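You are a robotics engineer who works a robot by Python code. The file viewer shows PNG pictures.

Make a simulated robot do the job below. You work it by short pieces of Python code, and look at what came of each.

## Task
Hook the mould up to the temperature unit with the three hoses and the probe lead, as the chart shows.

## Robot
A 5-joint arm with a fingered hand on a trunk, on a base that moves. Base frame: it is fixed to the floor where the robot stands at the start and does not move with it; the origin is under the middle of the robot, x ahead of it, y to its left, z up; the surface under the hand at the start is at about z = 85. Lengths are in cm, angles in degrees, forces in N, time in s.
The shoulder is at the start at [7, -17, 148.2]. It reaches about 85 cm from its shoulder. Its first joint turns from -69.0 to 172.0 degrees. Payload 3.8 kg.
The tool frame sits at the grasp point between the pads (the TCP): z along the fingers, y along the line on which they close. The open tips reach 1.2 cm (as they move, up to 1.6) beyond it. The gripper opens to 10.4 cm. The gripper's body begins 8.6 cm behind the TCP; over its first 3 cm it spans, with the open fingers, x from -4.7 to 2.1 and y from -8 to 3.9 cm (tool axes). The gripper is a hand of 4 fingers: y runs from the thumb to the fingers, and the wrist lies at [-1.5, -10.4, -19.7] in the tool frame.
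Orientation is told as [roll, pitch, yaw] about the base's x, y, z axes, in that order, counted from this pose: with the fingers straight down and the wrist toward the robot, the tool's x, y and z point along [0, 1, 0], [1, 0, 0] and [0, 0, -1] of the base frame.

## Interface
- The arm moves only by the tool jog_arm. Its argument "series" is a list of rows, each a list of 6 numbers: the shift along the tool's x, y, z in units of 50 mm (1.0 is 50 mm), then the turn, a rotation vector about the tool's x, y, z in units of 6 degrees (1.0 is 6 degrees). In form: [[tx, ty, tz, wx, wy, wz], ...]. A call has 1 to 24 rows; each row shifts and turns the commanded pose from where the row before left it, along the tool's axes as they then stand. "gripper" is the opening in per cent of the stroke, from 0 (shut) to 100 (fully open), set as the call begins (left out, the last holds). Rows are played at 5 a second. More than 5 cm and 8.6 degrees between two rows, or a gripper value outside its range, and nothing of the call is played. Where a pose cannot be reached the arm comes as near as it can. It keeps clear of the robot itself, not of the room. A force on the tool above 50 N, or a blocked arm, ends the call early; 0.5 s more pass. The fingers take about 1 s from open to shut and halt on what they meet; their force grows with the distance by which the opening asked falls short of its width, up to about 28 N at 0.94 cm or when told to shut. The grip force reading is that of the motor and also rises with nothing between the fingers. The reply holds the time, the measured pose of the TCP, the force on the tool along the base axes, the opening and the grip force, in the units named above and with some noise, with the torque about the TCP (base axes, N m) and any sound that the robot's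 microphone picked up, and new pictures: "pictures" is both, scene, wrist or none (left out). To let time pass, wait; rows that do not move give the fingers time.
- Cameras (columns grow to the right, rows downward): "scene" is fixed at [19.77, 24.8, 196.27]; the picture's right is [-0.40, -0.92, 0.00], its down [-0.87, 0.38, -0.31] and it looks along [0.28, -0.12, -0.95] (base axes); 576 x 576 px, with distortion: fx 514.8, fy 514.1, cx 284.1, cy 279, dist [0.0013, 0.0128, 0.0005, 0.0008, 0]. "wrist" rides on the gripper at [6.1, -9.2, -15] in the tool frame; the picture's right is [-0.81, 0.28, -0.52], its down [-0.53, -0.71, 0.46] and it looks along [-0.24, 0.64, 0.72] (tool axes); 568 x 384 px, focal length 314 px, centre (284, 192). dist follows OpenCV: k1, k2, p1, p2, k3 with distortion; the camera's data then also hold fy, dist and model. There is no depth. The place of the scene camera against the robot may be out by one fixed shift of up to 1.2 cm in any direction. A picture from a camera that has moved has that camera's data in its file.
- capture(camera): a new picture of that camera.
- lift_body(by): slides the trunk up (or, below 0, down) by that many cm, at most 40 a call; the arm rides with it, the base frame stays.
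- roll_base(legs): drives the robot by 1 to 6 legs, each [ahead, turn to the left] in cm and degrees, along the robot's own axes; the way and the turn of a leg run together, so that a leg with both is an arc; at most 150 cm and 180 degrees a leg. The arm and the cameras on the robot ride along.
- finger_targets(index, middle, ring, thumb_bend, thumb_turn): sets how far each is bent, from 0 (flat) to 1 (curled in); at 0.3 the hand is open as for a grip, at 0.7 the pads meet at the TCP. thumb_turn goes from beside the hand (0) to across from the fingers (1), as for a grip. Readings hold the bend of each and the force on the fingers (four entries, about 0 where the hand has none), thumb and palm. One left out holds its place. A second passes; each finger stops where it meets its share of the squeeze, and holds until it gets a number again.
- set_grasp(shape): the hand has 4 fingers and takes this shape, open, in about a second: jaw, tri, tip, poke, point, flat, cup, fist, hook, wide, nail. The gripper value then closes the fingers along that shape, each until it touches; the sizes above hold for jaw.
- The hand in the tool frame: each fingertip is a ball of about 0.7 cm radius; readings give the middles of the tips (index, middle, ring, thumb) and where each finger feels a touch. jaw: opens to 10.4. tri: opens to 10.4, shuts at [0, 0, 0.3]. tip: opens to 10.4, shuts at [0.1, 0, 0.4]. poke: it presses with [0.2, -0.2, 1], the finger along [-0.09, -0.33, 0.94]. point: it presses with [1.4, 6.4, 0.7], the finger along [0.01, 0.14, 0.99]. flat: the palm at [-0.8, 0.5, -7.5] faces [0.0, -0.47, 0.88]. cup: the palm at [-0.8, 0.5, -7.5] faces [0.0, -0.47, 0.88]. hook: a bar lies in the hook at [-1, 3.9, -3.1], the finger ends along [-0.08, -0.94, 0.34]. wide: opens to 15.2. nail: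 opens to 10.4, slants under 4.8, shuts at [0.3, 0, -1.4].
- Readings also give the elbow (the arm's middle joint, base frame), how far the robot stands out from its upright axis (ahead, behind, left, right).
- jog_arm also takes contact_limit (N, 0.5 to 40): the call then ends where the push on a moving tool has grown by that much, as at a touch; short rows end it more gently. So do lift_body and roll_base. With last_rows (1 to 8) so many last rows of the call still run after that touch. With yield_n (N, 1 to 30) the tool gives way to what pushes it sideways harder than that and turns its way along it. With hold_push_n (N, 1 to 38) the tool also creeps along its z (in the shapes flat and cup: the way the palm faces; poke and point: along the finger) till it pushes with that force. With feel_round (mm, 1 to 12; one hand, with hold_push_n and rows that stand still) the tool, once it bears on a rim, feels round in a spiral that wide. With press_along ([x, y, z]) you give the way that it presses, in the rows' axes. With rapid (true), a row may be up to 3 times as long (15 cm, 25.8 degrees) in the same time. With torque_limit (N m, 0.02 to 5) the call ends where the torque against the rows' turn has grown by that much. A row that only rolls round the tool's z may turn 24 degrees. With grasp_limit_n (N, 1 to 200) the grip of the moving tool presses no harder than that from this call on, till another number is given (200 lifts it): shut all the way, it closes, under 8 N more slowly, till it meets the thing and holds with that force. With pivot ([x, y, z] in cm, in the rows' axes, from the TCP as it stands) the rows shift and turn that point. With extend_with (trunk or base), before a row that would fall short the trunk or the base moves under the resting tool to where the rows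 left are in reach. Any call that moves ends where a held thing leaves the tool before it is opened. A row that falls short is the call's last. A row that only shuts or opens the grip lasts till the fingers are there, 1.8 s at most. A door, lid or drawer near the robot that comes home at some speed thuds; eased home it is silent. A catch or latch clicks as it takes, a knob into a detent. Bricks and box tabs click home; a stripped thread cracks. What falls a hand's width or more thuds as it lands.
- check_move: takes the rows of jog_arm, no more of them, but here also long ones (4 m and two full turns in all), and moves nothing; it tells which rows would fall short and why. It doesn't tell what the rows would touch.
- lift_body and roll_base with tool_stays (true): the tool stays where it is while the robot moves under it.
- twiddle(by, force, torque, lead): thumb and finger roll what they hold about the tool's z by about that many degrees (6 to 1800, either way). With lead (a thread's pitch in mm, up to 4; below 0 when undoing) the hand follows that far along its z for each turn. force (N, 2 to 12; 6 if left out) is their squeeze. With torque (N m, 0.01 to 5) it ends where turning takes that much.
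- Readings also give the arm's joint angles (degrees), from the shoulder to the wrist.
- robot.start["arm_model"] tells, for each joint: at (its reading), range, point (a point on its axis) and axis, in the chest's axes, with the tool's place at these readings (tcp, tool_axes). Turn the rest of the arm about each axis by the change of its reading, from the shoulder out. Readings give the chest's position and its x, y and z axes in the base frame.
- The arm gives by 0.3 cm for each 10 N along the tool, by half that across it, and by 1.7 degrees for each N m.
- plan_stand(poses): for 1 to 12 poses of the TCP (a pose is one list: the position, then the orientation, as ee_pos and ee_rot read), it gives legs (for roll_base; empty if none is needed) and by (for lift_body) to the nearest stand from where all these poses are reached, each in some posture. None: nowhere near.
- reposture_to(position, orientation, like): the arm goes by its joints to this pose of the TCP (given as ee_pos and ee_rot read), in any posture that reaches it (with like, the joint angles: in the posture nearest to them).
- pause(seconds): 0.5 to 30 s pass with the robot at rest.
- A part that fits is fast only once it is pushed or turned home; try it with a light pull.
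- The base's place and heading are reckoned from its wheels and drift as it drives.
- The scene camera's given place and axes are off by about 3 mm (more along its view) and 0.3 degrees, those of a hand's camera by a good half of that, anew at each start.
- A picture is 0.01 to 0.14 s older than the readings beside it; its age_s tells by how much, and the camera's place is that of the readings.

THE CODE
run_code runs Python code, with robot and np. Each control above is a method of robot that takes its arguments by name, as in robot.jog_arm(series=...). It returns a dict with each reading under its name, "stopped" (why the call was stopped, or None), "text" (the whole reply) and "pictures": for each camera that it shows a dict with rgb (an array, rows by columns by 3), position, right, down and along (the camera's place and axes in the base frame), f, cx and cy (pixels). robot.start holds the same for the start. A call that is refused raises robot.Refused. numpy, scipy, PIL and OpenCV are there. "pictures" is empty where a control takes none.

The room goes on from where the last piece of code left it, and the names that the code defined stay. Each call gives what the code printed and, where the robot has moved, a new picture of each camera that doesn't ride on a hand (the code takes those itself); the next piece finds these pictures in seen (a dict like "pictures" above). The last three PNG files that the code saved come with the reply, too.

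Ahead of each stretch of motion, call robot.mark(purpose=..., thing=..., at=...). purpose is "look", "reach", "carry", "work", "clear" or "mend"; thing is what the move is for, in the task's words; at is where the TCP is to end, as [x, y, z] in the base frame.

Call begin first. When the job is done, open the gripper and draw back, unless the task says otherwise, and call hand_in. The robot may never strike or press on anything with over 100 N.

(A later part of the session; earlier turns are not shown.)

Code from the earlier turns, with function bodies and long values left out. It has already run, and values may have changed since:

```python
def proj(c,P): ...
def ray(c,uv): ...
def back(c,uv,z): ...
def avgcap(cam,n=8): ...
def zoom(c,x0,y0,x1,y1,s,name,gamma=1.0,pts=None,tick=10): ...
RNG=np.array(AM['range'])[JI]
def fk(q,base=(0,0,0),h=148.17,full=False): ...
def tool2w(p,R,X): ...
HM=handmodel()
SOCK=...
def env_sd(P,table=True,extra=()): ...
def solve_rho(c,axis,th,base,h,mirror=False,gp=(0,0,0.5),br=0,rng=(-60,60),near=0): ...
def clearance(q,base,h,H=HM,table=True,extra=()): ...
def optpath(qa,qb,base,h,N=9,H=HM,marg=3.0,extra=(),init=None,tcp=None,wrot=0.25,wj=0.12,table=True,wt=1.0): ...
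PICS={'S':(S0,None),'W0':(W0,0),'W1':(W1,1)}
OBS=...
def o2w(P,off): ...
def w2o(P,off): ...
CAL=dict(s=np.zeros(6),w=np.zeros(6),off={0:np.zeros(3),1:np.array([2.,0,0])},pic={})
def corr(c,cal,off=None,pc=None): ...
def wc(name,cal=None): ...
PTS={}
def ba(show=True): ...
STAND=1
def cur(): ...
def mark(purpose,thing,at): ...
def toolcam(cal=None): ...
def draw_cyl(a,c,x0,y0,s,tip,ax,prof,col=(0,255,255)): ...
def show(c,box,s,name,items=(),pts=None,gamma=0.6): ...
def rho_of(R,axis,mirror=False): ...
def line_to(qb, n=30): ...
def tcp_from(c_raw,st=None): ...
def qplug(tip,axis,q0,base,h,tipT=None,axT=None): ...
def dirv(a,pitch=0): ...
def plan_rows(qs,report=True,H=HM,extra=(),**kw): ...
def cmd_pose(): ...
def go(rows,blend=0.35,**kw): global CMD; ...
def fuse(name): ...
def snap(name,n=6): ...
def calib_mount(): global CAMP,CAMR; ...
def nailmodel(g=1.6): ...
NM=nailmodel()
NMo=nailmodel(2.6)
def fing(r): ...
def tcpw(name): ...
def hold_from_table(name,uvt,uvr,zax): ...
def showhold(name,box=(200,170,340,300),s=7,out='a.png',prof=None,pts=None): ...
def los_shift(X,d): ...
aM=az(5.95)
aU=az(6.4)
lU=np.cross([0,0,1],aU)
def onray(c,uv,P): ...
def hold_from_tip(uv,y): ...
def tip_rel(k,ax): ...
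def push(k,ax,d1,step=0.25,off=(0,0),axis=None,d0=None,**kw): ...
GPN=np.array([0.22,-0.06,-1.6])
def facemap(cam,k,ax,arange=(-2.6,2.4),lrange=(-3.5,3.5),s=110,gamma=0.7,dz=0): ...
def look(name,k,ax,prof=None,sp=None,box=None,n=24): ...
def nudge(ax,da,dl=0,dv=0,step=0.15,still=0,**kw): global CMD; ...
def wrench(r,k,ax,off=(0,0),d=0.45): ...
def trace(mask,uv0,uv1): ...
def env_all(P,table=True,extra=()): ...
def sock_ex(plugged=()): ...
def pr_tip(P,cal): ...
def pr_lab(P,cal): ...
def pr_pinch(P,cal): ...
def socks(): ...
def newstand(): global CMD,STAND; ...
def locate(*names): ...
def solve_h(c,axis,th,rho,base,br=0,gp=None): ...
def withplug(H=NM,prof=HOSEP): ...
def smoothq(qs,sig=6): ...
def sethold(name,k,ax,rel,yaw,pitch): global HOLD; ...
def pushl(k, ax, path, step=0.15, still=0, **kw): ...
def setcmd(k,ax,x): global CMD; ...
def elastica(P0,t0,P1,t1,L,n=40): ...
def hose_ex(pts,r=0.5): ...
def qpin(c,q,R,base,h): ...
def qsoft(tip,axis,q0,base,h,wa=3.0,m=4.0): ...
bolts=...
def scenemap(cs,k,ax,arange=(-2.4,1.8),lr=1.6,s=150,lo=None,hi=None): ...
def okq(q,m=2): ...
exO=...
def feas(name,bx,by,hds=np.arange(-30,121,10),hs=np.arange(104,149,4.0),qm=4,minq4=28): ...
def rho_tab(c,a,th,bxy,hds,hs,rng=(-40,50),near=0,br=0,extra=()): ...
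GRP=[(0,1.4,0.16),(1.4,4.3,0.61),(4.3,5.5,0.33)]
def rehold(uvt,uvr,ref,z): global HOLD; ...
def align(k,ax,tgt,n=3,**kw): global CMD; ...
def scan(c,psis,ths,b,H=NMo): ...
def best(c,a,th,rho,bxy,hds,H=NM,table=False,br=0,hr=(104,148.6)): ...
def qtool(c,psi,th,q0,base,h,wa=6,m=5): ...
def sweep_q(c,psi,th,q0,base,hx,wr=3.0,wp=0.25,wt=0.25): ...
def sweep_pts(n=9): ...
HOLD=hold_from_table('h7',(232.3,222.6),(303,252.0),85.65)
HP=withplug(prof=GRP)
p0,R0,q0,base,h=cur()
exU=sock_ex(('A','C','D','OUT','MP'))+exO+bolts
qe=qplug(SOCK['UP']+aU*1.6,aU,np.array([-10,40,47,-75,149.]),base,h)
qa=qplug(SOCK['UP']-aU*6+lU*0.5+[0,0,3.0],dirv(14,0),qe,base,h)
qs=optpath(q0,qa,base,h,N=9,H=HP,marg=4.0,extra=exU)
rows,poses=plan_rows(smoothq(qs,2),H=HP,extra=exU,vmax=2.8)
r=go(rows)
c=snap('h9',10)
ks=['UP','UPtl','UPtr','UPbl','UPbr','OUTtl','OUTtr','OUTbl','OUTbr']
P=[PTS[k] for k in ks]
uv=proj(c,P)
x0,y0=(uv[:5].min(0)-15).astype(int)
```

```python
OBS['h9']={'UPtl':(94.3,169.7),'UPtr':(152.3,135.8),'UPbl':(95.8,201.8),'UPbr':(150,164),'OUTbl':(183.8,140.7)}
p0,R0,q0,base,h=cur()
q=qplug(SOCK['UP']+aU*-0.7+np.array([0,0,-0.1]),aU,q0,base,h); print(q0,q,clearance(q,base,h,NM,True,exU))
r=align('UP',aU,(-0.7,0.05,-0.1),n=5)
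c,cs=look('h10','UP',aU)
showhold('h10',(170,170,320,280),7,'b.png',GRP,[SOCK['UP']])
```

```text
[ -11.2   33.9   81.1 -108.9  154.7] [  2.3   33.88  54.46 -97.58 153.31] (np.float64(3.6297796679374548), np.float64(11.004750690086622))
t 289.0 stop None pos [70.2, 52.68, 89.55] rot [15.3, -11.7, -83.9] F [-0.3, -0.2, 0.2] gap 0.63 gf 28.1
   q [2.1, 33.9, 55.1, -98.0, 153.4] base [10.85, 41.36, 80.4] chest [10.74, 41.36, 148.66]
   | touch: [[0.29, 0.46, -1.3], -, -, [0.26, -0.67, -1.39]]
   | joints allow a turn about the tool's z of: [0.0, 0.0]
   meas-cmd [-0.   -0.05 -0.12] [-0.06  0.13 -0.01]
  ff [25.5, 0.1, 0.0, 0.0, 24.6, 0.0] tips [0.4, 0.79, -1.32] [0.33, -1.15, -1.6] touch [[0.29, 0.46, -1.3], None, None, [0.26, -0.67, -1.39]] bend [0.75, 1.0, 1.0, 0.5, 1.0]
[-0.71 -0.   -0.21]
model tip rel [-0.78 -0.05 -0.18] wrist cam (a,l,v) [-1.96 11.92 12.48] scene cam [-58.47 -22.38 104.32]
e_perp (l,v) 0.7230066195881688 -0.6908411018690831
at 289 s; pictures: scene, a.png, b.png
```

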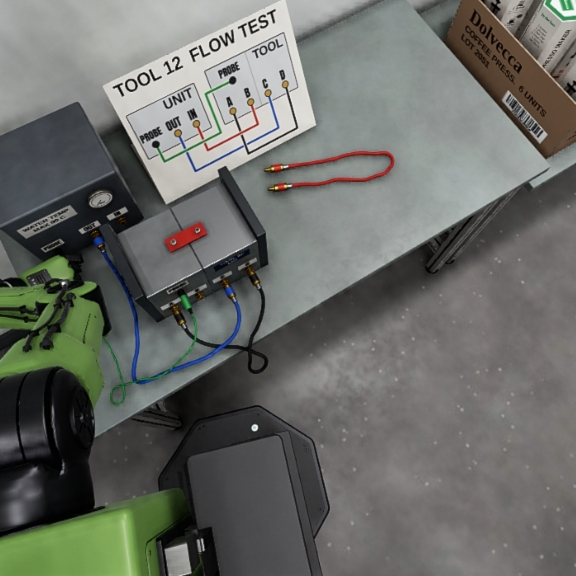

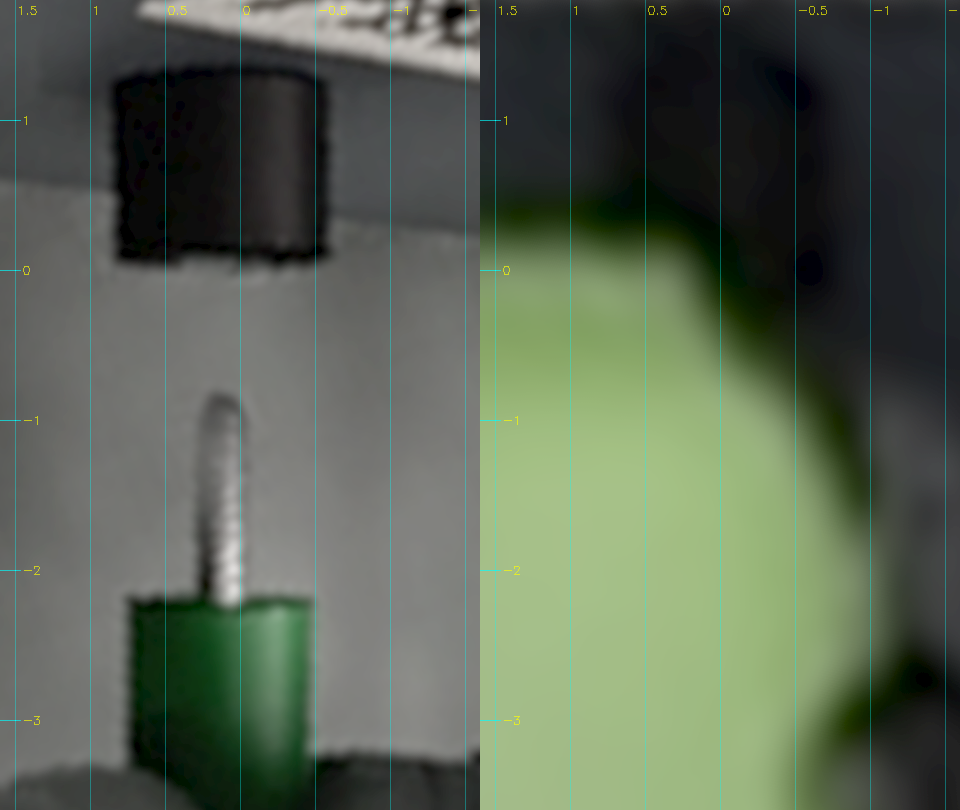

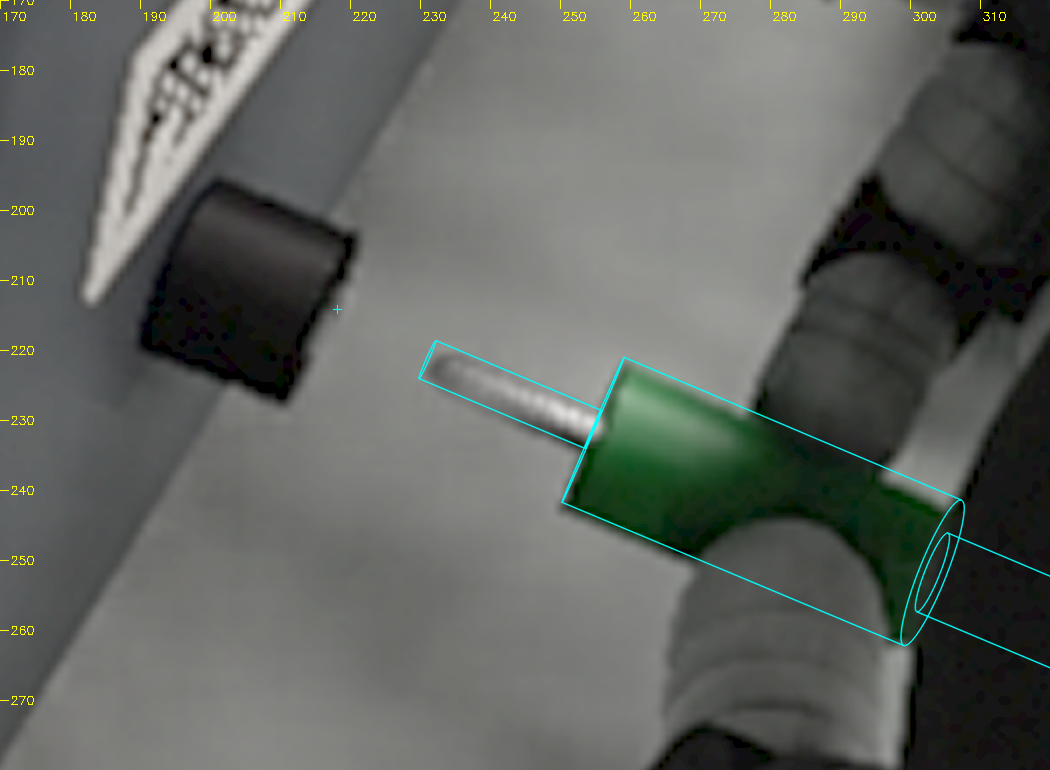

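```python
def tri(obs):
    A=np.zeros((3,3)); b=np.zeros(3)
    for c,uv in obs:
        v=ray(c,[uv])[0]; v/=np.linalg.norm(v); M=np.eye(3)-np.outer(v,v); A+=M; b+=M@np.array(c['position'])
    X=np.linalg.solve(A,b); return X,[proj(c,[X])[0]-uv for c,uv in obs]
X,e=tri([(wc('h9'),(140.2,208.2)),(wc('h10'),(216.1,215.5))]); d=X-SOCK['UP']; print(d@aU,d@lU,d[2],e)
print(tip_rel('UP',aU))
for n in ['IN','OUT','UP']: print(n,SOCK[n],PTS[n],(SOCK[n]-SOCK['OUT'])@aU,(SOCK[n]-SOCK['OUT'])@lU)
```

```text
0.09050256685008452 -0.07659955163532932 -0.28190108915343615 [array([ 0.11, -0.47]), array([-0.06,  0.55])]
[-0.71 -0.   -0.21]
IN [76.73 38.27 91.14] [76.73 38.27 91.14] 0.037116091609199764 -6.499545104594449
OUT [75.97 44.72 91.1 ] [75.97 44.72 91.1 ] 0.0 0.0
UP [75.   53.08 91.14] [75.   53.08 91.14] -0.03316659861260736 8.412709954779668
at 289 s; pictures: none, as the robot has not moved
```

```python
mark('work',"probe lead into the unit's PROBE socket",cur()[0]+aU*2.2)
r=nudge(aU,1.35,-0.02,-0.02,step=0.15,still=2,contact_limit=3)
print(tip_rel('UP',aU))
c,cs=look('h11','UP',aU)
```

```text
t 291.8 stop stopped in row 11: the force on the tool changed by as much as was asked; the commanded pose now lies on the row's line, as far along as the tool got pos [71.44, 52.78, 89.61] rot [15.2, -11.5, -83.9] F [0.2, 0.8, 0.8] gap 0.64 gf 28.2
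   q [4.1, 34.6, 51.0, -95.4, 152.2] base [10.85, 41.36, 80.4] chest [10.71, 41.38, 148.66]
   | touch: [[0.2, 0.51, -1.09], -, -, [0.24, -0.74, -1.34]]
   | joints allow a turn about the tool's z of: [0.0, 0.0]
   | stopped in row 11: the force on the tool changed by as much as was asked; the commanded pose now lies on the row's line, as far along as the tool got
  ff [26.0, 0.1, 0.0, 0.1, 26.1, 0.0] tips [0.4, 0.79, -1.32] [0.2, -1.15, -1.59] touch [[0.2, 0.51, -1.09], None, None, [0.24, -0.74, -1.34]] bend [0.75, 1.0, 1.0, 0.5, 1.0]
  F(a,l,v) [0.29 0.77 0.8 ] T [0.03, -0.04, 0.01]
[ 0.53 -0.04 -0.15]
model tip rel [ 0.51 -0.03 -0.19] wrist cam (a,l,v) [-0.65 11.89 12.51] scene cam [-58.47 -22.38 104.32]
e_perp (l,v) 0.7250545216428714 -0.6886914698507792
at 292 s; pictures: scene, a.png
```

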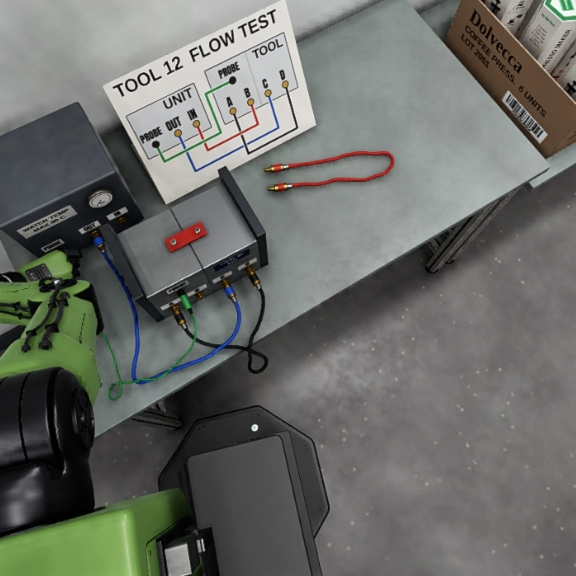

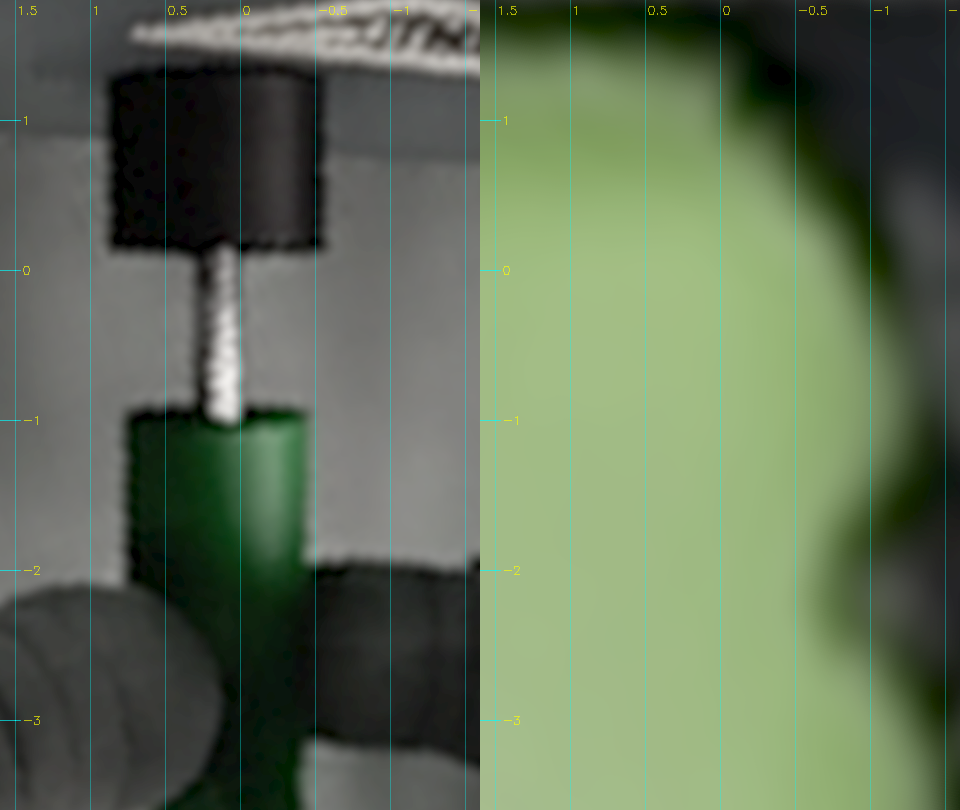

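```python
setcmd('UP',aU,(0.53,-0.03,-0.14))
r=pushl('UP',aU,[(0.53,-0.03,-0.14),(1.1,0.05,-0.1),(1.9,0.25,-0.08)],step=0.15,still=2,contact_limit=14)
print(r['text'][-300:])
c,cs=look('h12','UP',aU,n=2)
```

```text
t 294.6 stop stopped in row 11: the force on the tool changed by as much as was asked; the commanded pose now lies on the row's line, as far along as the tool got pos [71.8, 52.84, 89.6] rot [15.4, -11.0, -84.1] F [-5.2, -1.1, 3.0] gap 0.69 gf 27.7
   q [5.2, 34.8, 49.1, -94.1, 151.8] base [10.85, 41.36, 80.4] chest [10.51, 41.28, 148.59]
   | touch: [[0.28, 0.53, -1.27], -, -, [0.18, -0.7, -1.45]]
   | joints allow a turn about the tool's z of: [0.0, 0.0]
   | stopped in row 11: the force on the tool changed by as much as was asked; the commanded pose now lies on the row's line, as far along as the tool got
   meas-cmd [-0.96 -0.41 -0.08] [-0.6   0.2   0.04]
  ff [26.4, 0.1, 0.0, 0.0, 25.2, 0.0] tips [0.4, 0.79, -1.32] [0.2, -1.15, -1.59] touch [[0.28, 0.53, -1.27], None, None, [0.18, -0.7, -1.45]] bend [0.75, 1.0, 1.0, 0.5, 1.0]
  tip rel [ 0.89 -0.04 -0.15]
  F [-5.29 -0.52  3.  ] M about hole [ 0.02  0.08 -0.01]
.7, 27.2, 30.9, 59.7]
chest position: [10.51, 41.28, 148.59]
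chest axes: [[0.1727, 0.985, 0.0006], [-0.985, 0.1727, -0.0014], [-0.0015, -0.0004, 1.0]]
stopped in row 11: the force on the tool changed by as much as was asked; the commanded pose now lies on the row's line, as far along as the tool got
model tip rel [ 0.98 -0.07 -0.16] wrist cam (a,l,v) [-0.21 11.73 12.66] scene cam [-58.47 -22.38 104.32]
e_perp (l,v) 0.7336589528404527 -0.6795178738760671
at 295 s; pictures: scene, a.png
```

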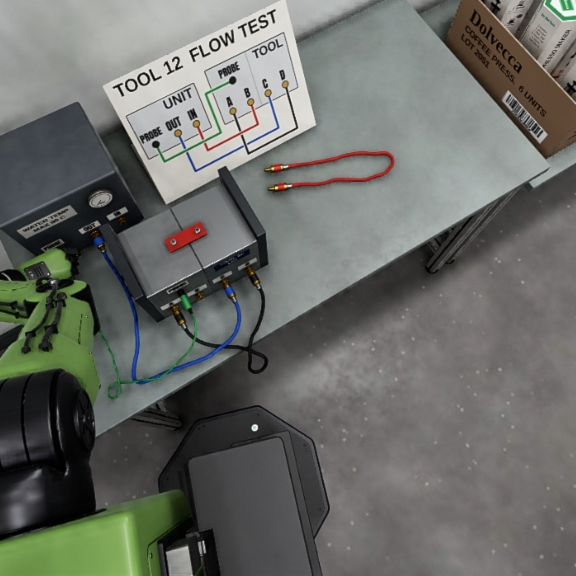

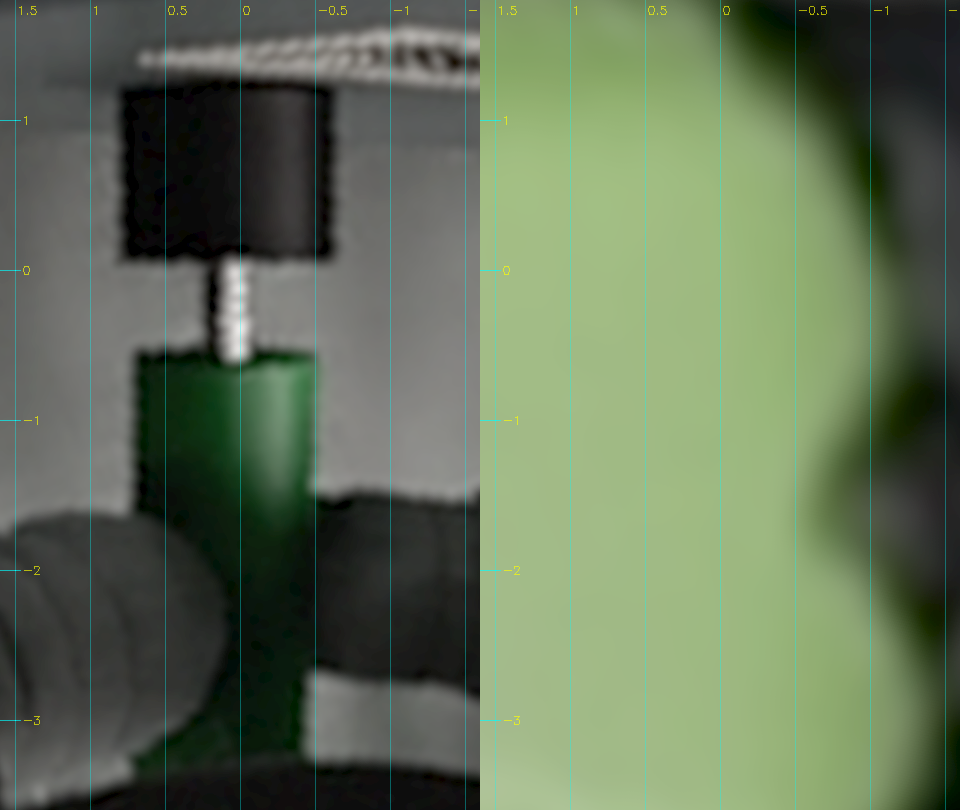

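```python
setcmd('UP',aU,(1.3,0.05,-0.15))
r=pushl('UP',aU,[(1.3,0.05,-0.15),(1.6,0.15,0.02),(2.45,0.4,0.1)],step=0.15,still=3)
print([l for l in r['text'].split('\n') if 'heard' in l or 'sound' in l])
c,cs=look('h13','UP',aU,n=2)
```

```text
t 297.0 stop None pos [72.58, 53.13, 89.68] rot [15.1, -10.5, -84.4] F [-14.0, -6.4, 3.2] gap 0.68 gf 27.8
   q [7.3, 35.2, 45.8, -92.5, 150.8] base [10.85, 41.36, 80.3] chest [10.36, 41.18, 148.53]
   | mean force: [-13.69, -6.05, 2.64]
   | touch: [[0.25, 0.52, -1.34], -, -, [0.17, -0.65, -1.37]]
   | joints allow a turn about the tool's z of: [0.0, 0.0]
   | heard: snap
   meas-cmd [-0.71 -0.34 -0.18] [-0.56 -0.15  0.36]
  ff [28.9, 0.1, 0.1, 0.1, 23.4, 0.0] tips [0.4, 0.79, -1.32] [0.2, -1.15, -1.59] touch [[0.25, 0.52, -1.34], None, None, [0.17, -0.65, -1.37]] bend [0.75, 1.0, 1.0, 0.5, 1.0]
  tip rel [ 1.71  0.13 -0.08]
  F [-14.27  -4.51   2.64] M about hole [-0.04  0.08  0.04]
['heard: snap']
model tip rel [ 1.72  0.1  -0.17] wrist cam (a,l,v) [ 0.66 11.82 12.74] scene cam [-58.47 -22.38 104.32]
e_perp (l,v) 0.7330291748719568 -0.6801971984553731
at 297 s; pictures: scene, a.png
```

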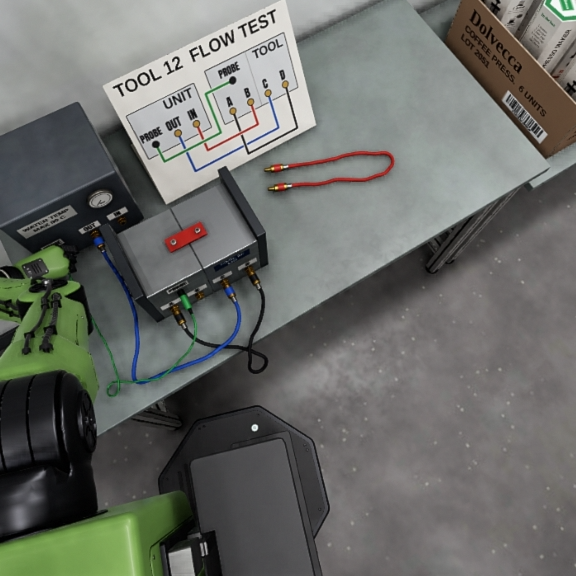

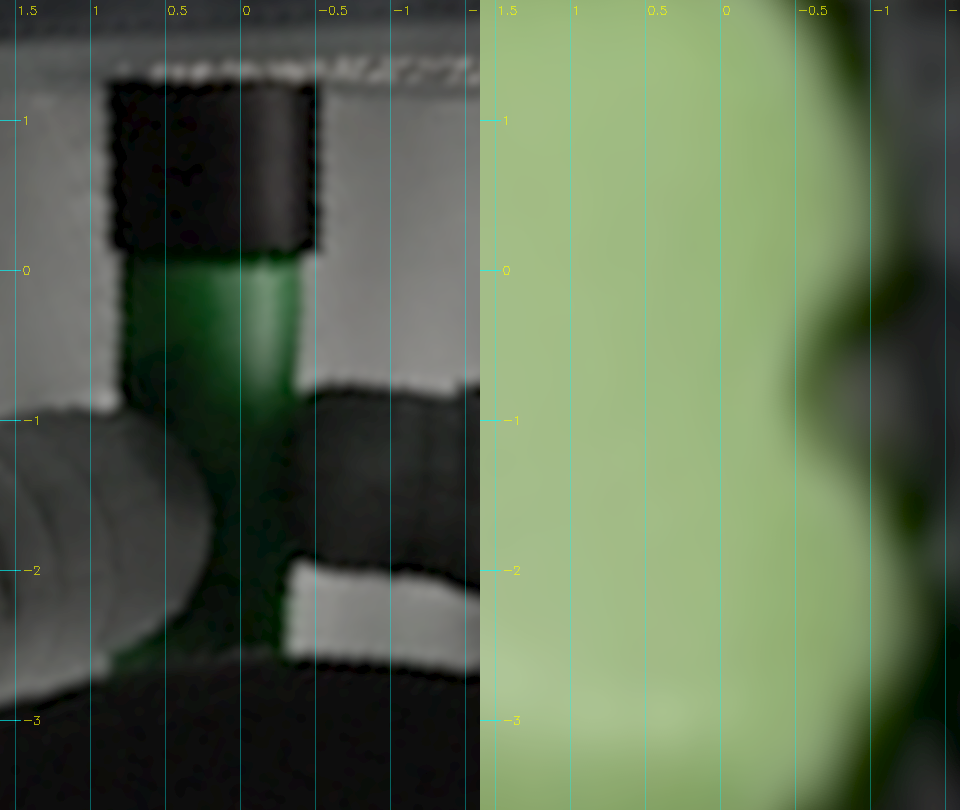

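```python
r=pushl('UP',aU,[(2.45,0.4,0.1),(1.65,0.0,-0.05),(1.25,-0.15,-0.12)],step=0.25,still=3)
c,cs=look('h14','UP',aU,n=16)
```

```text
t 298.9 stop None pos [72.31, 53.0, 89.7] rot [15.4, -10.8, -84.4] F [4.6, 2.5, 4.3] gap 0.68 gf 28.1
   q [5.8, 35.0, 48.2, -93.8, 151.7] base [10.85, 41.36, 80.4] chest [10.65, 41.46, 148.58]
   | mean force: [4.24, 2.17, 4.63]
   | touch: [[0.33, 0.55, -1.26], -, -, [0.39, -0.66, -1.39]]
   | joints allow a turn about the tool's z of: [0.0, 0.0]
   meas-cmd [0.15 0.23 0.06] [-0.03  0.14  0.5 ]
  ff [27.1, 0.0, 0.0, 0.1, 27.7, 0.0] tips [0.4, 0.79, -1.32] [0.37, -1.15, -1.57] touch [[0.33, 0.55, -1.26], None, None, [0.39, -0.66, -1.39]] bend [0.75, 1.0, 1.0, 0.5, 1.0]
  tip rel [ 1.42  0.04 -0.05]
  F [4.45 1.69 4.63] M about hole [-0.04  0.11  0.01]
model tip rel [ 1.46  0.05 -0.09] wrist cam (a,l,v) [ 0.34 11.85 12.73] scene cam [-58.47 -22.38 104.32]
e_perp (l,v) 0.7321114486352666 -0.6811848697506215
at 299 s; pictures: scene, a.png
```

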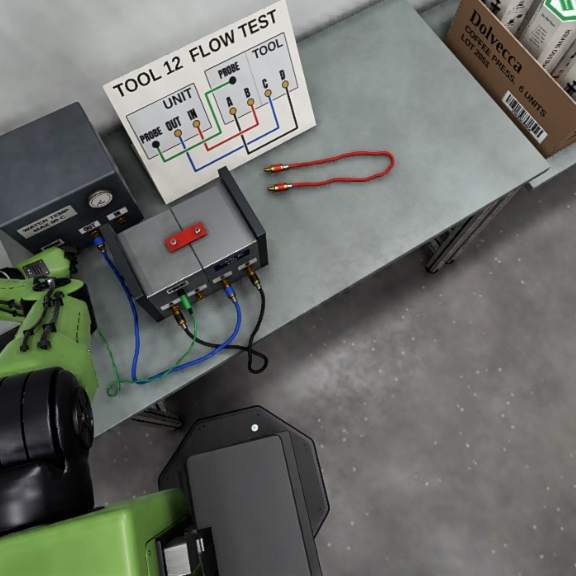

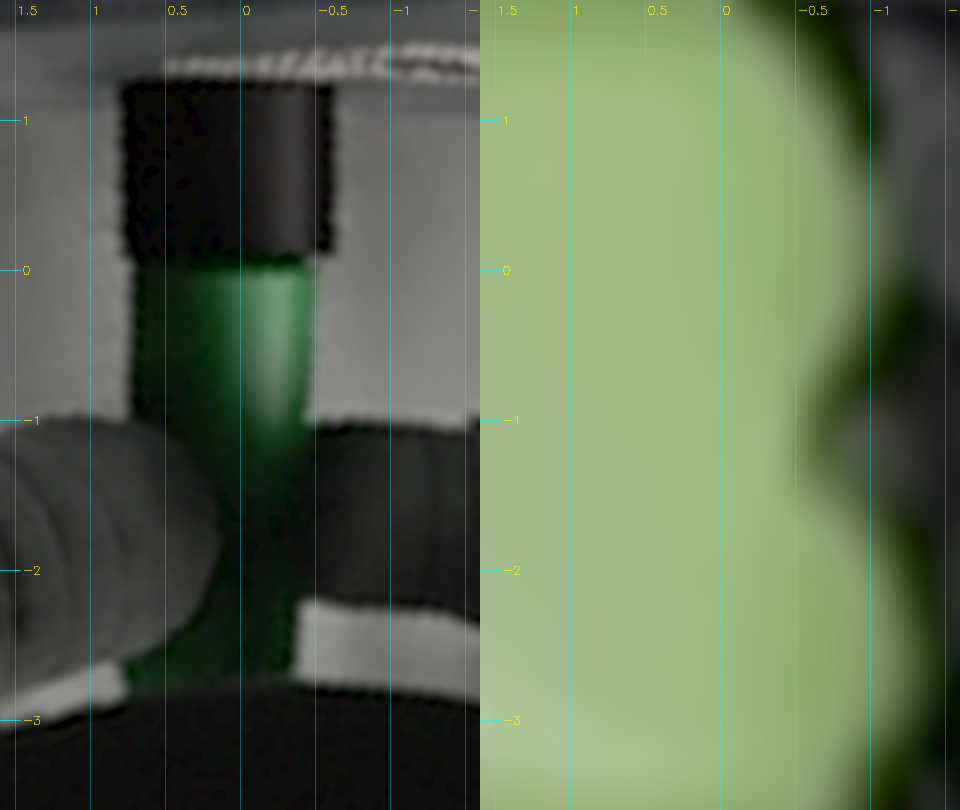

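```python
cs=corr(avgcap('scene',24),CAL['s'])
zoom(cs,255,135,405,205,7,'a.png',0.8,[PTS['R1t'],PTS['R2t'],PTS['R1f'],PTS['R2f'],PTS['R1c'],PTS['R2c']])
print({k:PTS[k] for k in PTS if k[0]=='R'})
print(RNG, GPN)
```

```text
{'R1c': array([73.39,  1.55, 86.63]), 'R1f': array([73.12, -0.96, 86.11]), 'R1t': array([74.55,  4.55, 85.92]), 'R2c': array([78.41,  0.33, 86.61]), 'R2f': array([78.16, -2.17, 86.22]), 'R2t': array([79.71,  3.38, 85.88]), 'Rfo': array([ 57.46,  11.79, 103.05]), 'Rfi': array([ 57.27,  13.59, 103.05]), 'Rbo': array([ 74.19,  13.57, 103.05]), 'Rbi': array([ 74.01,  15.38, 103.05])}
[[ -66.  170.]
 [ -23.  147.]
 [   2.  144.]
 [-115.  115.]
 [-172.  172.]] [ 0.22 -0.06 -1.6 ]
at 299 s; pictures: a.png
```

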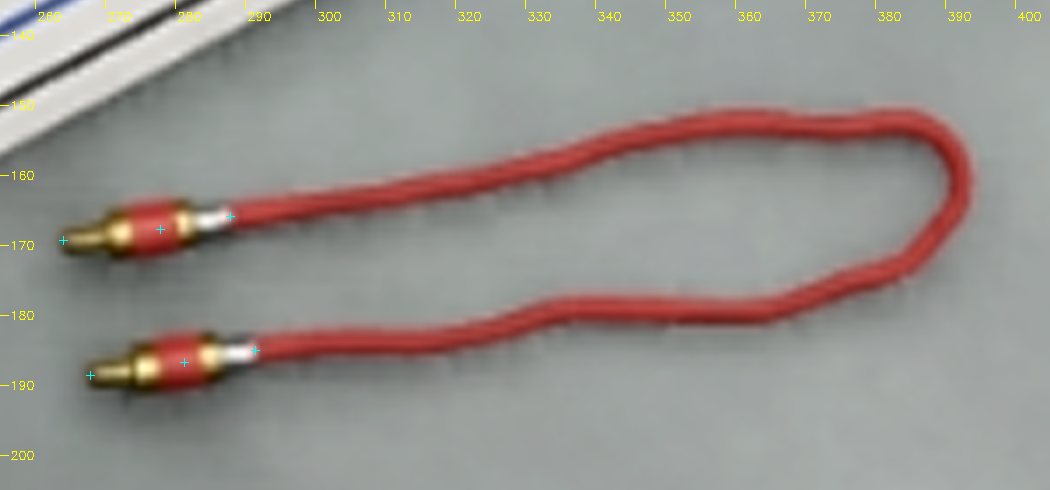

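```python
uv=np.array([(291.5,185),(302,183.7),(316,184),(326,181.7),(335,179),(350,179),(364,179.3),(374,176),(384,173),(390,167),(392,161),(390.5,156),(385,152.3),(374,153),(361,152.2),(346,154.3),(334,158),(320,161),(302,164),(288,165.7)])
RH=back(cs,uv,85.45); print(RH.round(1)); print('length',np.linalg.norm(np.diff(RH,axis=0),axis=1).sum())
p0,R0,q0,base,h=cur(); bxy=base[:2]; print(base,h)
R1t=back(cs,[(267.5,188.6)],85.88)[0]; R1f=back(cs,[(291.3,185)],85.88)[0]; a1=(R1t-R1f); print(R1t,R1f,np.linalg.norm(a1),np.degrees(np.arctan2(a1[1],a1[0])))
a1/=np.linalg.norm(a1); c1=R1t-a1*3.6
for th in (10,15,18):
    print('pick th',th,best(c1,a1,th,0.3,bxy,range(30,65,5)))
for hd in (40,45,50,55):
    for hx in (132,136,140,144,148):
        cB=SOCK['B']+aM*(1.6-3.6)
        s=solve_rho(cB,aM,15,(bxy[0],bxy[1],hd),hx,gp=GPN,rng=(-50,40),near=-14)
        if s: print(hd,hx,'rho %.1f'%s[0],s[1].round(0),okq(s[1]))
```

```text
[[ 73.4  -1.1  85.4]
 [ 72.8  -3.6  85.4]
 [ 71.4  -6.6  85.4]
 [ 71.   -9.1  85.4]
 [ 70.8 -11.4  85.4]
 [ 69.4 -14.7  85.4]
 [ 68.  -17.7  85.4]
 [ 67.9 -20.3  85.4]
 [ 67.7 -22.9  85.4]
 [ 68.6 -25.   85.4]
 [ 69.9 -26.2  85.5]
 [ 71.2 -26.5  85.5]
 [ 72.7 -25.7  85.4]
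 [ 73.6 -23.2  85.5]
 [ 75.  -20.3  85.4]
 [ 75.9 -16.7  85.4]
 [ 76.2 -13.6  85.4]
 [ 76.7 -10.1  85.4]
 [ 77.7  -5.7  85.4]
 [ 78.6  -2.4  85.4]]
length 54.1119237370776
(np.float64(11.579304351329421), np.float64(40.96911636703341), np.float64(80.16552778806098)) 148.58
[74.59  4.61 85.88] [73.25 -0.97 85.88] 5.742896855322395 76.5240424609986
pick th 10 35:h131/q4=67/a9 40:h133/q4=60/a9 45:h136/q4=52/a8 50:h138/q4=41/a7 55:h139/q4=28/a6
pick th 15 30:h128/q4=70/a10 35:h131/q4=64/a10 40:h133/q4=56/a9 45:h136/q4=46/a9 50:h138/q4=34/a8
pick th 18 35:h131/q4=61/a10 40:h133/q4=53/a10 45:h136/q4=43/a9 50:h137/q4=31/a8
40 132 rho -8.1 [ -30.   33.  135. -115.  144.] False
40 136 rho -11.3 [ -32.   32.  129. -105.  145.] True
40 140 rho -14.5 [-33.  29. 122. -95. 145.] True
40 144 rho -17.5 [-32.  27. 114. -86. 145.] True
40 148 rho -20.2 [-31.  25. 105. -76. 144.] True
45 132 rho -3.2 [ -34.   36.  135. -118.  150.] False
45 136 rho -7.0 [ -36.   34.  128. -107.  152.] True
45 140 rho -10.8 [-36.  32. 122. -97. 152.] True
45 144 rho -14.3 [-36.  29. 114. -87. 151.] True
45 148 rho -17.5 [-35.  27. 106. -77. 150.] True
50 132 rho 2.0 [ -37.   38.  134. -121.  156.] False
50 136 rho -2.3 [ -39.   36.  128. -110.  157.] True
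50 140 rho -6.6 [-39.  33. 121. -99. 157.] True
50 144 rho -10.8 [-39.  31. 114. -89. 157.] True
50 148 rho -14.6 [-38.  28. 106. -78. 156.] True
55 132 rho 7.7 [ -40.   38.  132. -124.  160.] False
55 136 rho 2.9 [ -42.   36.  127. -113.  161.] False
55 140 rho -2.0 [ -42.   34.  120. -102.  162.] True
55 144 rho -6.8 [-42.  32. 113. -91. 162.] True
55 148 rho -11.3 [-41.  29. 105. -80. 162.] True
at 299 s; pictures: none, as the robot has not moved
```

```python
for n in ['exM','exO','exU','exB','exR','exG','bolts']:
    v=globals()[n]; print(n,len(v),[(np.round(a,1).tolist(),np.round(b,1).tolist(),r_) for a,b,r_ in v][:14])
print(NM.shape,NMo.shape,HM.shape)
zoom(cs,95,215,290,410,5.5,'a.png',0.7,[SOCK[k] for k in SOCK])
```

```text
exM 15 [([75.7, 53.2, 91.1], [76.3, 53.2, 91.1], 0.7), ([72.4, 44.3, 91.1], [77.3, 44.9, 91.1], 0.9), ([77.5, 38.4, 91.1], [78.0, 38.4, 91.1], 0.9), ([50.0, 34.0, 89.5], [54.9, 34.5, 89.5], 0.9), ([54.9, 28.5, 89.5], [55.5, 28.6, 89.5], 0.9), ([51.2, 22.1, 89.5], [56.1, 22.6, 89.5], 0.9), ([51.9, 16.2, 89.5], [56.8, 16.7, 89.5], 0.9), ([50.2, 31.0, 96.5], [55.1, 31.6, 96.5], 0.7), ([61.3, 12.8, 88.0], [61.4, 11.8, 88.0], 0.7), ([69.0, 13.6, 88.0], [69.0, 12.5, 88.0], 0.7), ([61.3, 12.8, 99.5], [61.4, 11.8, 99.5], 0.7), ([69.0, 13.6, 99.5], [69.0, 12.5, 99.5], 0.7), ([51.9, 16.2, 89.5], [47.0, 16.5, 89.3], 0.5), ([47.0, 16.5, 89.3], [43.0, 19.0, 88.5], 0.5)]
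exO 7 [([72.4, 44.3, 91.1], [66.0, 43.6, 90.4], 0.5), ([66.0, 43.6, 90.4], [55.0, 44.0, 87.5], 0.5), ([55.0, 44.0, 87.5], [43.0, 45.7, 87.3], 0.5), ([43.0, 45.7, 87.3], [41.0, 44.0, 87.0], 0.5), ([41.0, 44.0, 87.0], [41.5, 31.0, 86.0], 0.5), ([41.5, 31.0, 86.0], [45.0, 24.0, 87.5], 0.5), ([45.0, 24.0, 87.5], [51.2, 22.1, 89.5], 0.5)]
exU 19 [([75.7, 53.2, 91.1], [76.3, 53.2, 91.1], 0.7), ([72.4, 44.3, 91.1], [77.3, 44.9, 91.1], 0.9), ([77.5, 38.4, 91.1], [78.0, 38.4, 91.1], 0.9), ([50.0, 34.0, 89.5], [54.9, 34.5, 89.5], 0.9), ([54.9, 28.5, 89.5], [55.5, 28.6, 89.5], 0.9), ([51.2, 22.1, 89.5], [56.1, 22.6, 89.5], 0.9), ([51.9, 16.2, 89.5], [56.8, 16.7, 89.5], 0.9), ([50.2, 31.0, 96.5], [55.1, 31.6, 96.5], 0.7), ([72.4, 44.3, 91.1], [66.0, 43.6, 90.4], 0.5), ([66.0, 43.6, 90.4], [55.0, 44.0, 87.5], 0.5), ([55.0, 44.0, 87.5], [43.0, 45.7, 87.3], 0.5), ([43.0, 45.7, 87.3], [41.0, 44.0, 87.0], 0.5), ([41.0, 44.0, 87.0], [41.5, 31.0, 86.0], 0.5), ([41.5, 31.0, 86.0], [45.0, 24.0, 87.5], 0.5)]
exB 12 [([75.7, 53.2, 91.1], [76.3, 53.2, 91.1], 0.7), ([72.4, 44.3, 91.1], [77.3, 44.9, 91.1], 0.9), ([77.5, 38.4, 91.1], [78.0, 38.4, 91.1], 0.9), ([50.0, 34.0, 89.5], [54.9, 34.5, 89.5], 0.9), ([54.9, 28.5, 89.5], [55.5, 28.6, 89.5], 0.9), ([51.2, 22.1, 89.5], [56.1, 22.6, 89.5], 0.9), ([51.9, 16.2, 89.5], [56.8, 16.7, 89.5], 0.9), ([54.5, 31.5, 96.5], [55.1, 31.6, 96.5], 0.7), ([51.2, 22.1, 89.5], [47.4, 22.1, 89.3], 0.5), ([47.4, 22.1, 89.3], [44.6, 23.7, 88.8], 0.5), ([44.6, 23.7, 88.8], [42.8, 26.6, 88.3], 0.5), ([50.0, 34.0, 89.5], [44.0, 33.0, 88.0], 0.5)]
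exR 14 [([75.7, 53.2, 91.1], [76.3, 53.2, 91.1], 0.7), ([72.4, 44.3, 91.1], [77.3, 44.9, 91.1], 0.9), ([77.5, 38.4, 91.1], [78.0, 38.4, 91.1], 0.9), ([50.0, 34.0, 89.5], [54.9, 34.5, 89.5], 0.9), ([54.9, 28.5, 89.5], [55.5, 28.6, 89.5], 0.9), ([51.2, 22.1, 89.5], [56.1, 22.6, 89.5], 0.9), ([51.9, 16.2, 89.5], [56.8, 16.7, 89.5], 0.9), ([50.2, 31.0, 96.5], [55.1, 31.6, 96.5], 0.7), ([61.3, 12.8, 88.0], [61.4, 11.8, 88.0], 0.7), ([69.0, 13.6, 88.0], [69.0, 12.5, 88.0], 0.7), ([61.3, 12.8, 99.5], [61.4, 11.8, 99.5], 0.7), ([69.0, 13.6, 99.5], [69.0, 12.5, 99.5], 0.7), ([51.9, 16.2, 89.5], [47.0, 16.5, 89.3], 0.5), ([47.0, 16.5, 89.3], [43.0, 19.0, 88.5], 0.5)]
exG 2 [([51.3, 31.2, 96.5], [55.1, 31.6, 96.5], 0.68), ([49.8, 31.0, 96.5], [51.3, 31.2, 96.5], 0.4)]
bolts 4 [([66.1, 40.5, 88.0], [66.0, 41.3, 88.0], 0.7), ([66.1, 40.5, 99.5], [66.0, 41.3, 99.5], 0.7), ([58.5, 39.8, 88.0], [58.4, 40.6, 88.0], 0.7), ([58.5, 39.8, 99.5], [58.4, 40.6, 99.5], 0.7)]
(62, 4) (62, 4) (64, 4)
at 299 s; pictures: a.png
```

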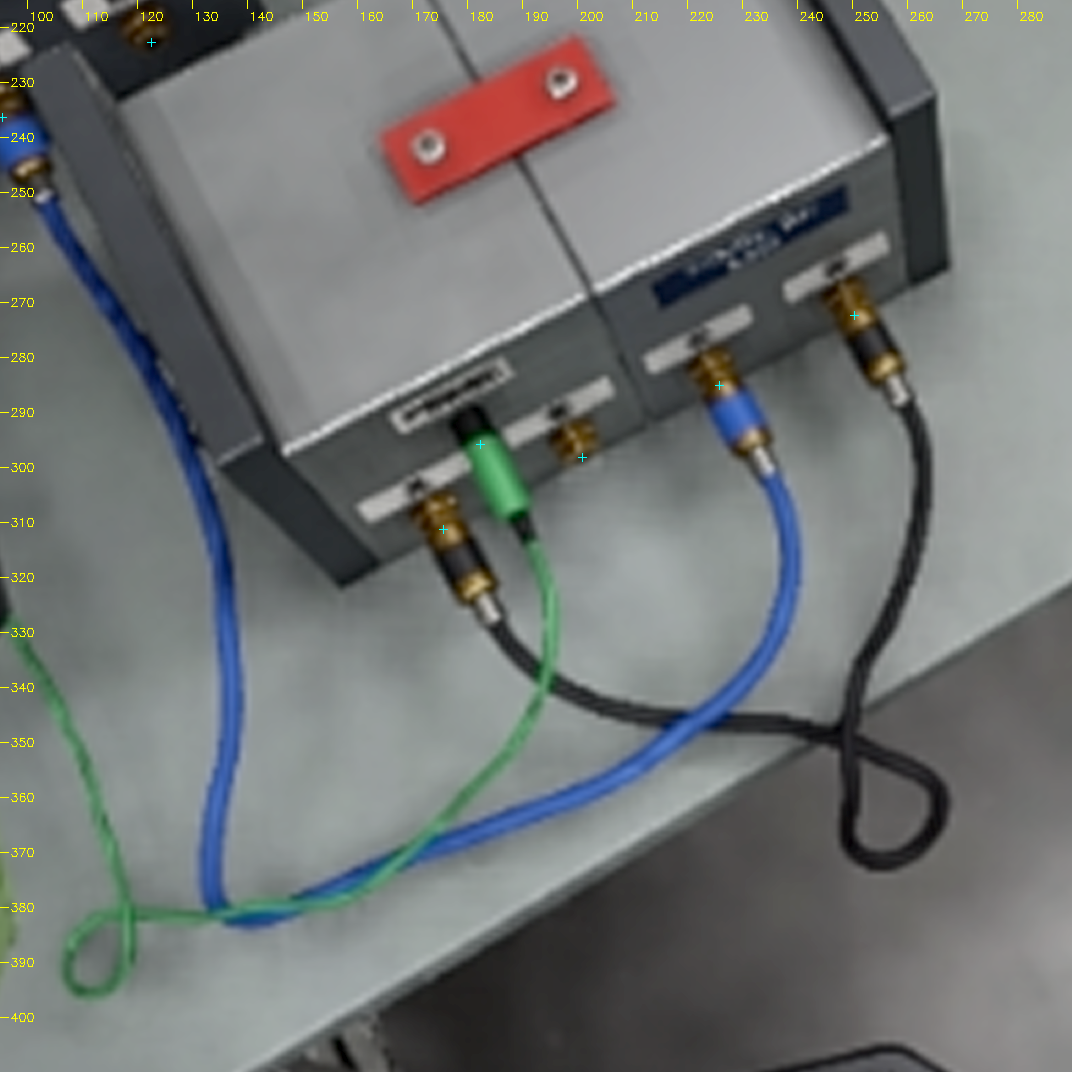

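```python
def caps_d(P,r,ex):
    return min((np.linalg.norm(P-a-np.clip((P-a)@(b-a)/((b-a)@(b-a)),0,1)[:,None]*(b-a),axis=1)-rr-r).min() for a,b,rr in ex)
exA=[(SOCK['A']-aM*2.0,SOCK['A']+aM*1.3,0.9),(SOCK['A']-aM*7,SOCK['A']-aM*2,0.52)]
exC=[(SOCK['C']-aM*2.0,SOCK['C']+aM*1.3,0.9),(SOCK['C']-aM*7,SOCK['C']-aM*2,0.52)]
exGG=[(SOCK['MP']-aM*2.5,SOCK['MP']+aM*1.3,0.66),(SOCK['MP']-aM*4.1,SOCK['MP']-aM*2.5,0.35)]
for pin in (3.6,3.9):
  for th in (10,15,20):
    for hd,hx in ((45,138),(45,141),(45,144),(45,147)):
        b=(bxy[0],bxy[1],hd); out=[]
        for d,H in ((-1,NM),(0.5,NM),(1.8,NM),(1.6,NMo)):
            s=solve_rho(SOCK['B']+aM*(d-pin),aM,th,b,hx,gp=GPN,rng=(-50,40),near=-14)
            P=tool2w(s[2],s[3],H[:,:3]); out.append('%.1f/%.1f/%.1f/%.1f'%(caps_d(P,H[:,3],exA),caps_d(P,H[:,3],exC),caps_d(P,H[:,3],exGG),(env_sd(P)-H[:,3]).min()))
        print(pin,th,hx,'rho %.0f'%s[0],out)
print(NM[:,:].round(1).tolist())
```

```text
3.6 10 138 rho -5 ['1.1/1.3/0.5/1.7', '0.9/1.2/0.1/0.6', '0.6/1.1/-0.3/0.2', '0.1/0.6/-0.3/0.2']
3.6 10 141 rho -7 ['1.2/1.2/0.7/2.2', '1.0/1.1/0.3/1.2', '0.7/0.9/-0.1/0.8', '0.3/0.5/-0.1/0.8']
3.6 10 144 rho -10 ['1.3/1.0/0.8/2.8', '1.1/1.0/0.5/1.9', '0.8/0.8/0.2/1.5', '0.4/0.3/-0.0/1.5']
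3.6 10 147 rho -12 ['1.4/0.8/0.9/3.3', '1.2/0.8/0.6/2.5', '0.9/0.6/0.3/1.9', '0.6/0.2/0.1/2.1']
3.6 15 138 rho -9 ['1.3/1.0/1.0/3.4', '1.1/1.1/0.5/2.4', '0.7/0.8/0.2/1.5', '0.4/0.4/0.1/1.7']
3.6 15 141 rho -12 ['1.4/0.7/1.1/3.3', '1.2/0.9/0.7/3.1', '0.9/0.6/0.3/2.1', '0.5/0.2/0.1/2.3']
3.6 15 144 rho -14 ['1.6/0.5/1.2/3.3', '1.3/0.7/0.8/3.3', '1.0/0.4/0.4/2.1', '0.7/0.0/0.2/2.3']
3.6 15 147 rho -17 ['1.7/0.4/1.3/3.2', '1.5/0.5/0.9/3.2', '1.1/0.2/0.6/2.1', '0.9/-0.2/0.4/2.3']
3.6 20 138 rho -14 ['1.6/0.5/1.5/3.3', '1.3/0.7/0.9/3.3', '1.0/0.4/0.5/2.2', '0.7/0.1/0.4/2.4']
3.6 20 141 rho -17 ['1.8/0.2/1.5/3.2', '1.5/0.4/1.1/3.2', '1.2/0.2/0.7/2.2', '0.9/-0.2/0.5/2.4']
3.6 20 144 rho -20 ['1.9/0.0/1.6/3.1', '1.7/0.2/1.2/3.2', '1.3/-0.0/0.9/2.2', '1.1/-0.4/0.6/2.4']
3.6 20 147 rho -23 ['2.1/-0.1/1.7/3.1', '1.8/0.0/1.2/3.1', '1.5/-0.2/0.9/2.2', '1.3/-0.6/0.6/2.4']
3.9 10 138 rho -5 ['1.1/1.3/0.7/1.9', '1.0/1.3/0.1/0.8', '0.6/1.1/-0.2/0.2', '0.2/0.6/-0.2/0.3']
3.9 10 141 rho -8 ['1.2/1.1/0.8/2.5', '1.1/1.2/0.4/1.4', '0.7/0.9/-0.0/0.9', '0.3/0.5/-0.0/0.9']
3.9 10 144 rho -10 ['1.3/0.9/0.9/3.0', '1.2/1.1/0.5/2.0', '0.8/0.8/0.2/1.5', '0.5/0.3/0.0/1.6']
3.9 10 147 rho -12 ['1.4/0.8/1.0/3.3', '1.3/0.9/0.6/2.6', '0.9/0.6/0.3/2.2', '0.6/0.2/0.1/2.2']
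3.9 15 138 rho -9 ['1.3/1.0/1.2/3.4', '1.2/1.1/0.6/2.6', '0.8/0.8/0.3/1.7', '0.4/0.4/0.1/1.8']
3.9 15 141 rho -12 ['1.4/0.7/1.3/3.3', '1.3/0.9/0.7/3.3', '0.9/0.6/0.4/2.4', '0.6/0.3/0.2/2.6']
3.9 15 144 rho -15 ['1.6/0.5/1.4/3.3', '1.5/0.7/0.8/3.3', '1.0/0.4/0.5/2.4', '0.7/0.1/0.3/2.6']
3.9 15 147 rho -17 ['1.7/0.3/1.5/3.2', '1.6/0.5/1.0/3.2', '1.2/0.2/0.6/2.4', '0.9/-0.1/0.5/2.6']
3.9 20 138 rho -14 ['1.6/0.4/1.7/3.2', '1.5/0.6/0.9/3.3', '1.0/0.5/0.6/2.5', '0.7/0.2/0.5/2.7']
3.9 20 141 rho -18 ['1.8/0.2/1.7/3.2', '1.7/0.4/1.1/3.2', '1.2/0.2/0.8/2.5', '0.9/-0.1/0.6/2.7']
3.9 20 144 rho -20 ['2.0/0.0/1.7/3.1', '1.8/0.2/1.2/3.2', '1.4/0.0/0.9/2.5', '1.1/-0.3/0.6/2.7']
3.9 20 147 rho -23 ['2.1/-0.1/1.8/3.1', '1.9/-0.0/1.3/3.1', '1.5/-0.2/1.0/2.5', '1.3/-0.5/0.6/2.7']
[[0.2, 1.4, -1.5, 0.7], [0.3, 2.1, -1.9, 0.7], [0.4, 2.9, -2.4, 0.8], [0.4, 2.9, -2.4, 0.8], [0.5, 3.4, -3.4, 0.8], [0.7, 4.0, -4.4, 0.9], [0.7, 4.0, -4.4, 0.9], [0.8, 3.5, -5.3, 1.0], [1.0, 3.1, -6.3, 1.1], [1.1, 2.6, -7.2, 1.2], [-0.9, -0.4, -5.0, 0.7], [-0.9, 0.4, -4.2, 0.7], [-0.9, 1.2, -3.5, 0.8], [-0.9, 1.2, -3.5, 0.8], [-1.0, 2.2, -3.8, 0.8], [-1.0, 3.1, -4.0, 0.9], [-1.0, 3.1, -4.0, 0.9], [-1.1, 2.8, -5.6, 1.0], [-1.2, 2.6, -7.2, 1.2], [-2.4, -0.4, -5.0, 0.7], [-2.4, 0.4, -4.2, 0.7], [-2.4, 1.2, -3.5, 0.8], [-2.4, 1.2, -3.5, 0.8], [-2.7, 2.2, -3.8, 0.8], [-2.9, 3.1, -4.0, 0.9], [-2.9, 3.1, -4.0, 0.9], [-3.2, 2.8, -5.6, 1.0], [-3.4, 2.6, -7.2, 1.2], [0.2, -1.7, -1.5, 0.8], [0.2, -2.8, -1.8, 0.9], [0.2, -3.8, -2.2, 1.0], [0.2, -3.8, -2.2, 1.0], [0.3, -3.4, -3.8, 1.2], [0.4, -3.0, -5.3, 1.5], [0.4, -3.0, -5.3, 1.5], [0.4, -2.3, -6.4, 1.6], [0.5, -1.6, -7.5, 1.8], [0.2, 1.9, -7.6, 1.9], [0.2, 0.6, -8.5, 1.9], [0.2, -0.8, -9.4, 1.9], [0.2, -2.1, -10.4, 2.0], [0.2, -3.5, -11.3, 2.0], [0.2, -4.8, -12.2, 2.0], [-1.3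, 1.9, -7.6, 1.9], [-1.3, 0.6, -8.5, 1.9], [-1.3, -0.8, -9.4, 1.9], [-1.3, -2.1, -10.4, 2.0], [-1.3, -3.5, -11.3, 2.0], [-1.3, -4.8, -12.2, 2.0], [-2.8, 1.9, -7.6, 1.9], [-2.8, 0.6, -8.5, 1.9], [-2.8, -0.8, -9.4, 1.9], [-2.8, -2.1, -10.4, 2.0], [-2.8, -3.5, -11.3, 2.0], [-2.8, -4.8, -12.2, 2.0], [-1.5, -6.6, -14.6, 3.6], [-1.5, -8.5, -17.2, 3.8], [-1.5, -10.4, -19.7, 4.0], [6.2, -9.6, -15.5, 1.8], [4.7, -9.4, -16.0, 1.5], [3.1, -9.2, -16.5, 1.3], [1.5, -9.0, -17.0, 1.0]]
at 299 s; pictures: none, as the robot has not moved
```

```python
p0,R0,q0,base,h=cur()
b45=(bxy[0],bxy[1],45.0); TH=16
c1=R1t-a1*3.7; c1[2]=85.9
(hp,qp),=[s for s in solve_h(c1,a1,TH,0.5,b45) if s[0]<148.6]; print(hp,qp)
pin0=p0+R0@np.array(GPN)
qup=qpin(pin0-R0[:,2]*4.0-aU*0.3,q0,R0,base,h); print(qup)
for cm,psi in (((62,48,110),45),((61,50,110),55),((60,50,110),65)):
    qm=qtool(np.array(cm,float),psi,15,qup,base,h); pm,Rm=fk(qm,base,h)
    cl=[clearance(qm,(bxy[0],bxy[1],hd),h,NMo,True,exU) for hd in np.linspace(80,45,15)]
    print(cm,psi,qm.round(0),'z',Rm[:,2].round(2),'turn clear',np.min(cl,0))
```

```text
135.9291171169612 [-43.18  62.52  44.97  17.98 116.25]
[   3.05   36.13   59.18 -106.15  152.05]
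(62, 48, 110) 45 [ -54.   61.  132. -110.  167.] z [ 0.42  0.13 -0.9 ] turn clear [ 5.  16.8]
(61, 50, 110) 55 [ -51.   60.  134. -110.  160.] z [ 0.37  0.14 -0.92] turn clear [ 5.34 17.73]
(60, 50, 110) 65 [ -55.   64.  136. -107.  159.] z [ 0.31  0.13 -0.94] turn clear [ 5.5  18.69]
at 299 s; pictures: none, as the robot has not moved
```

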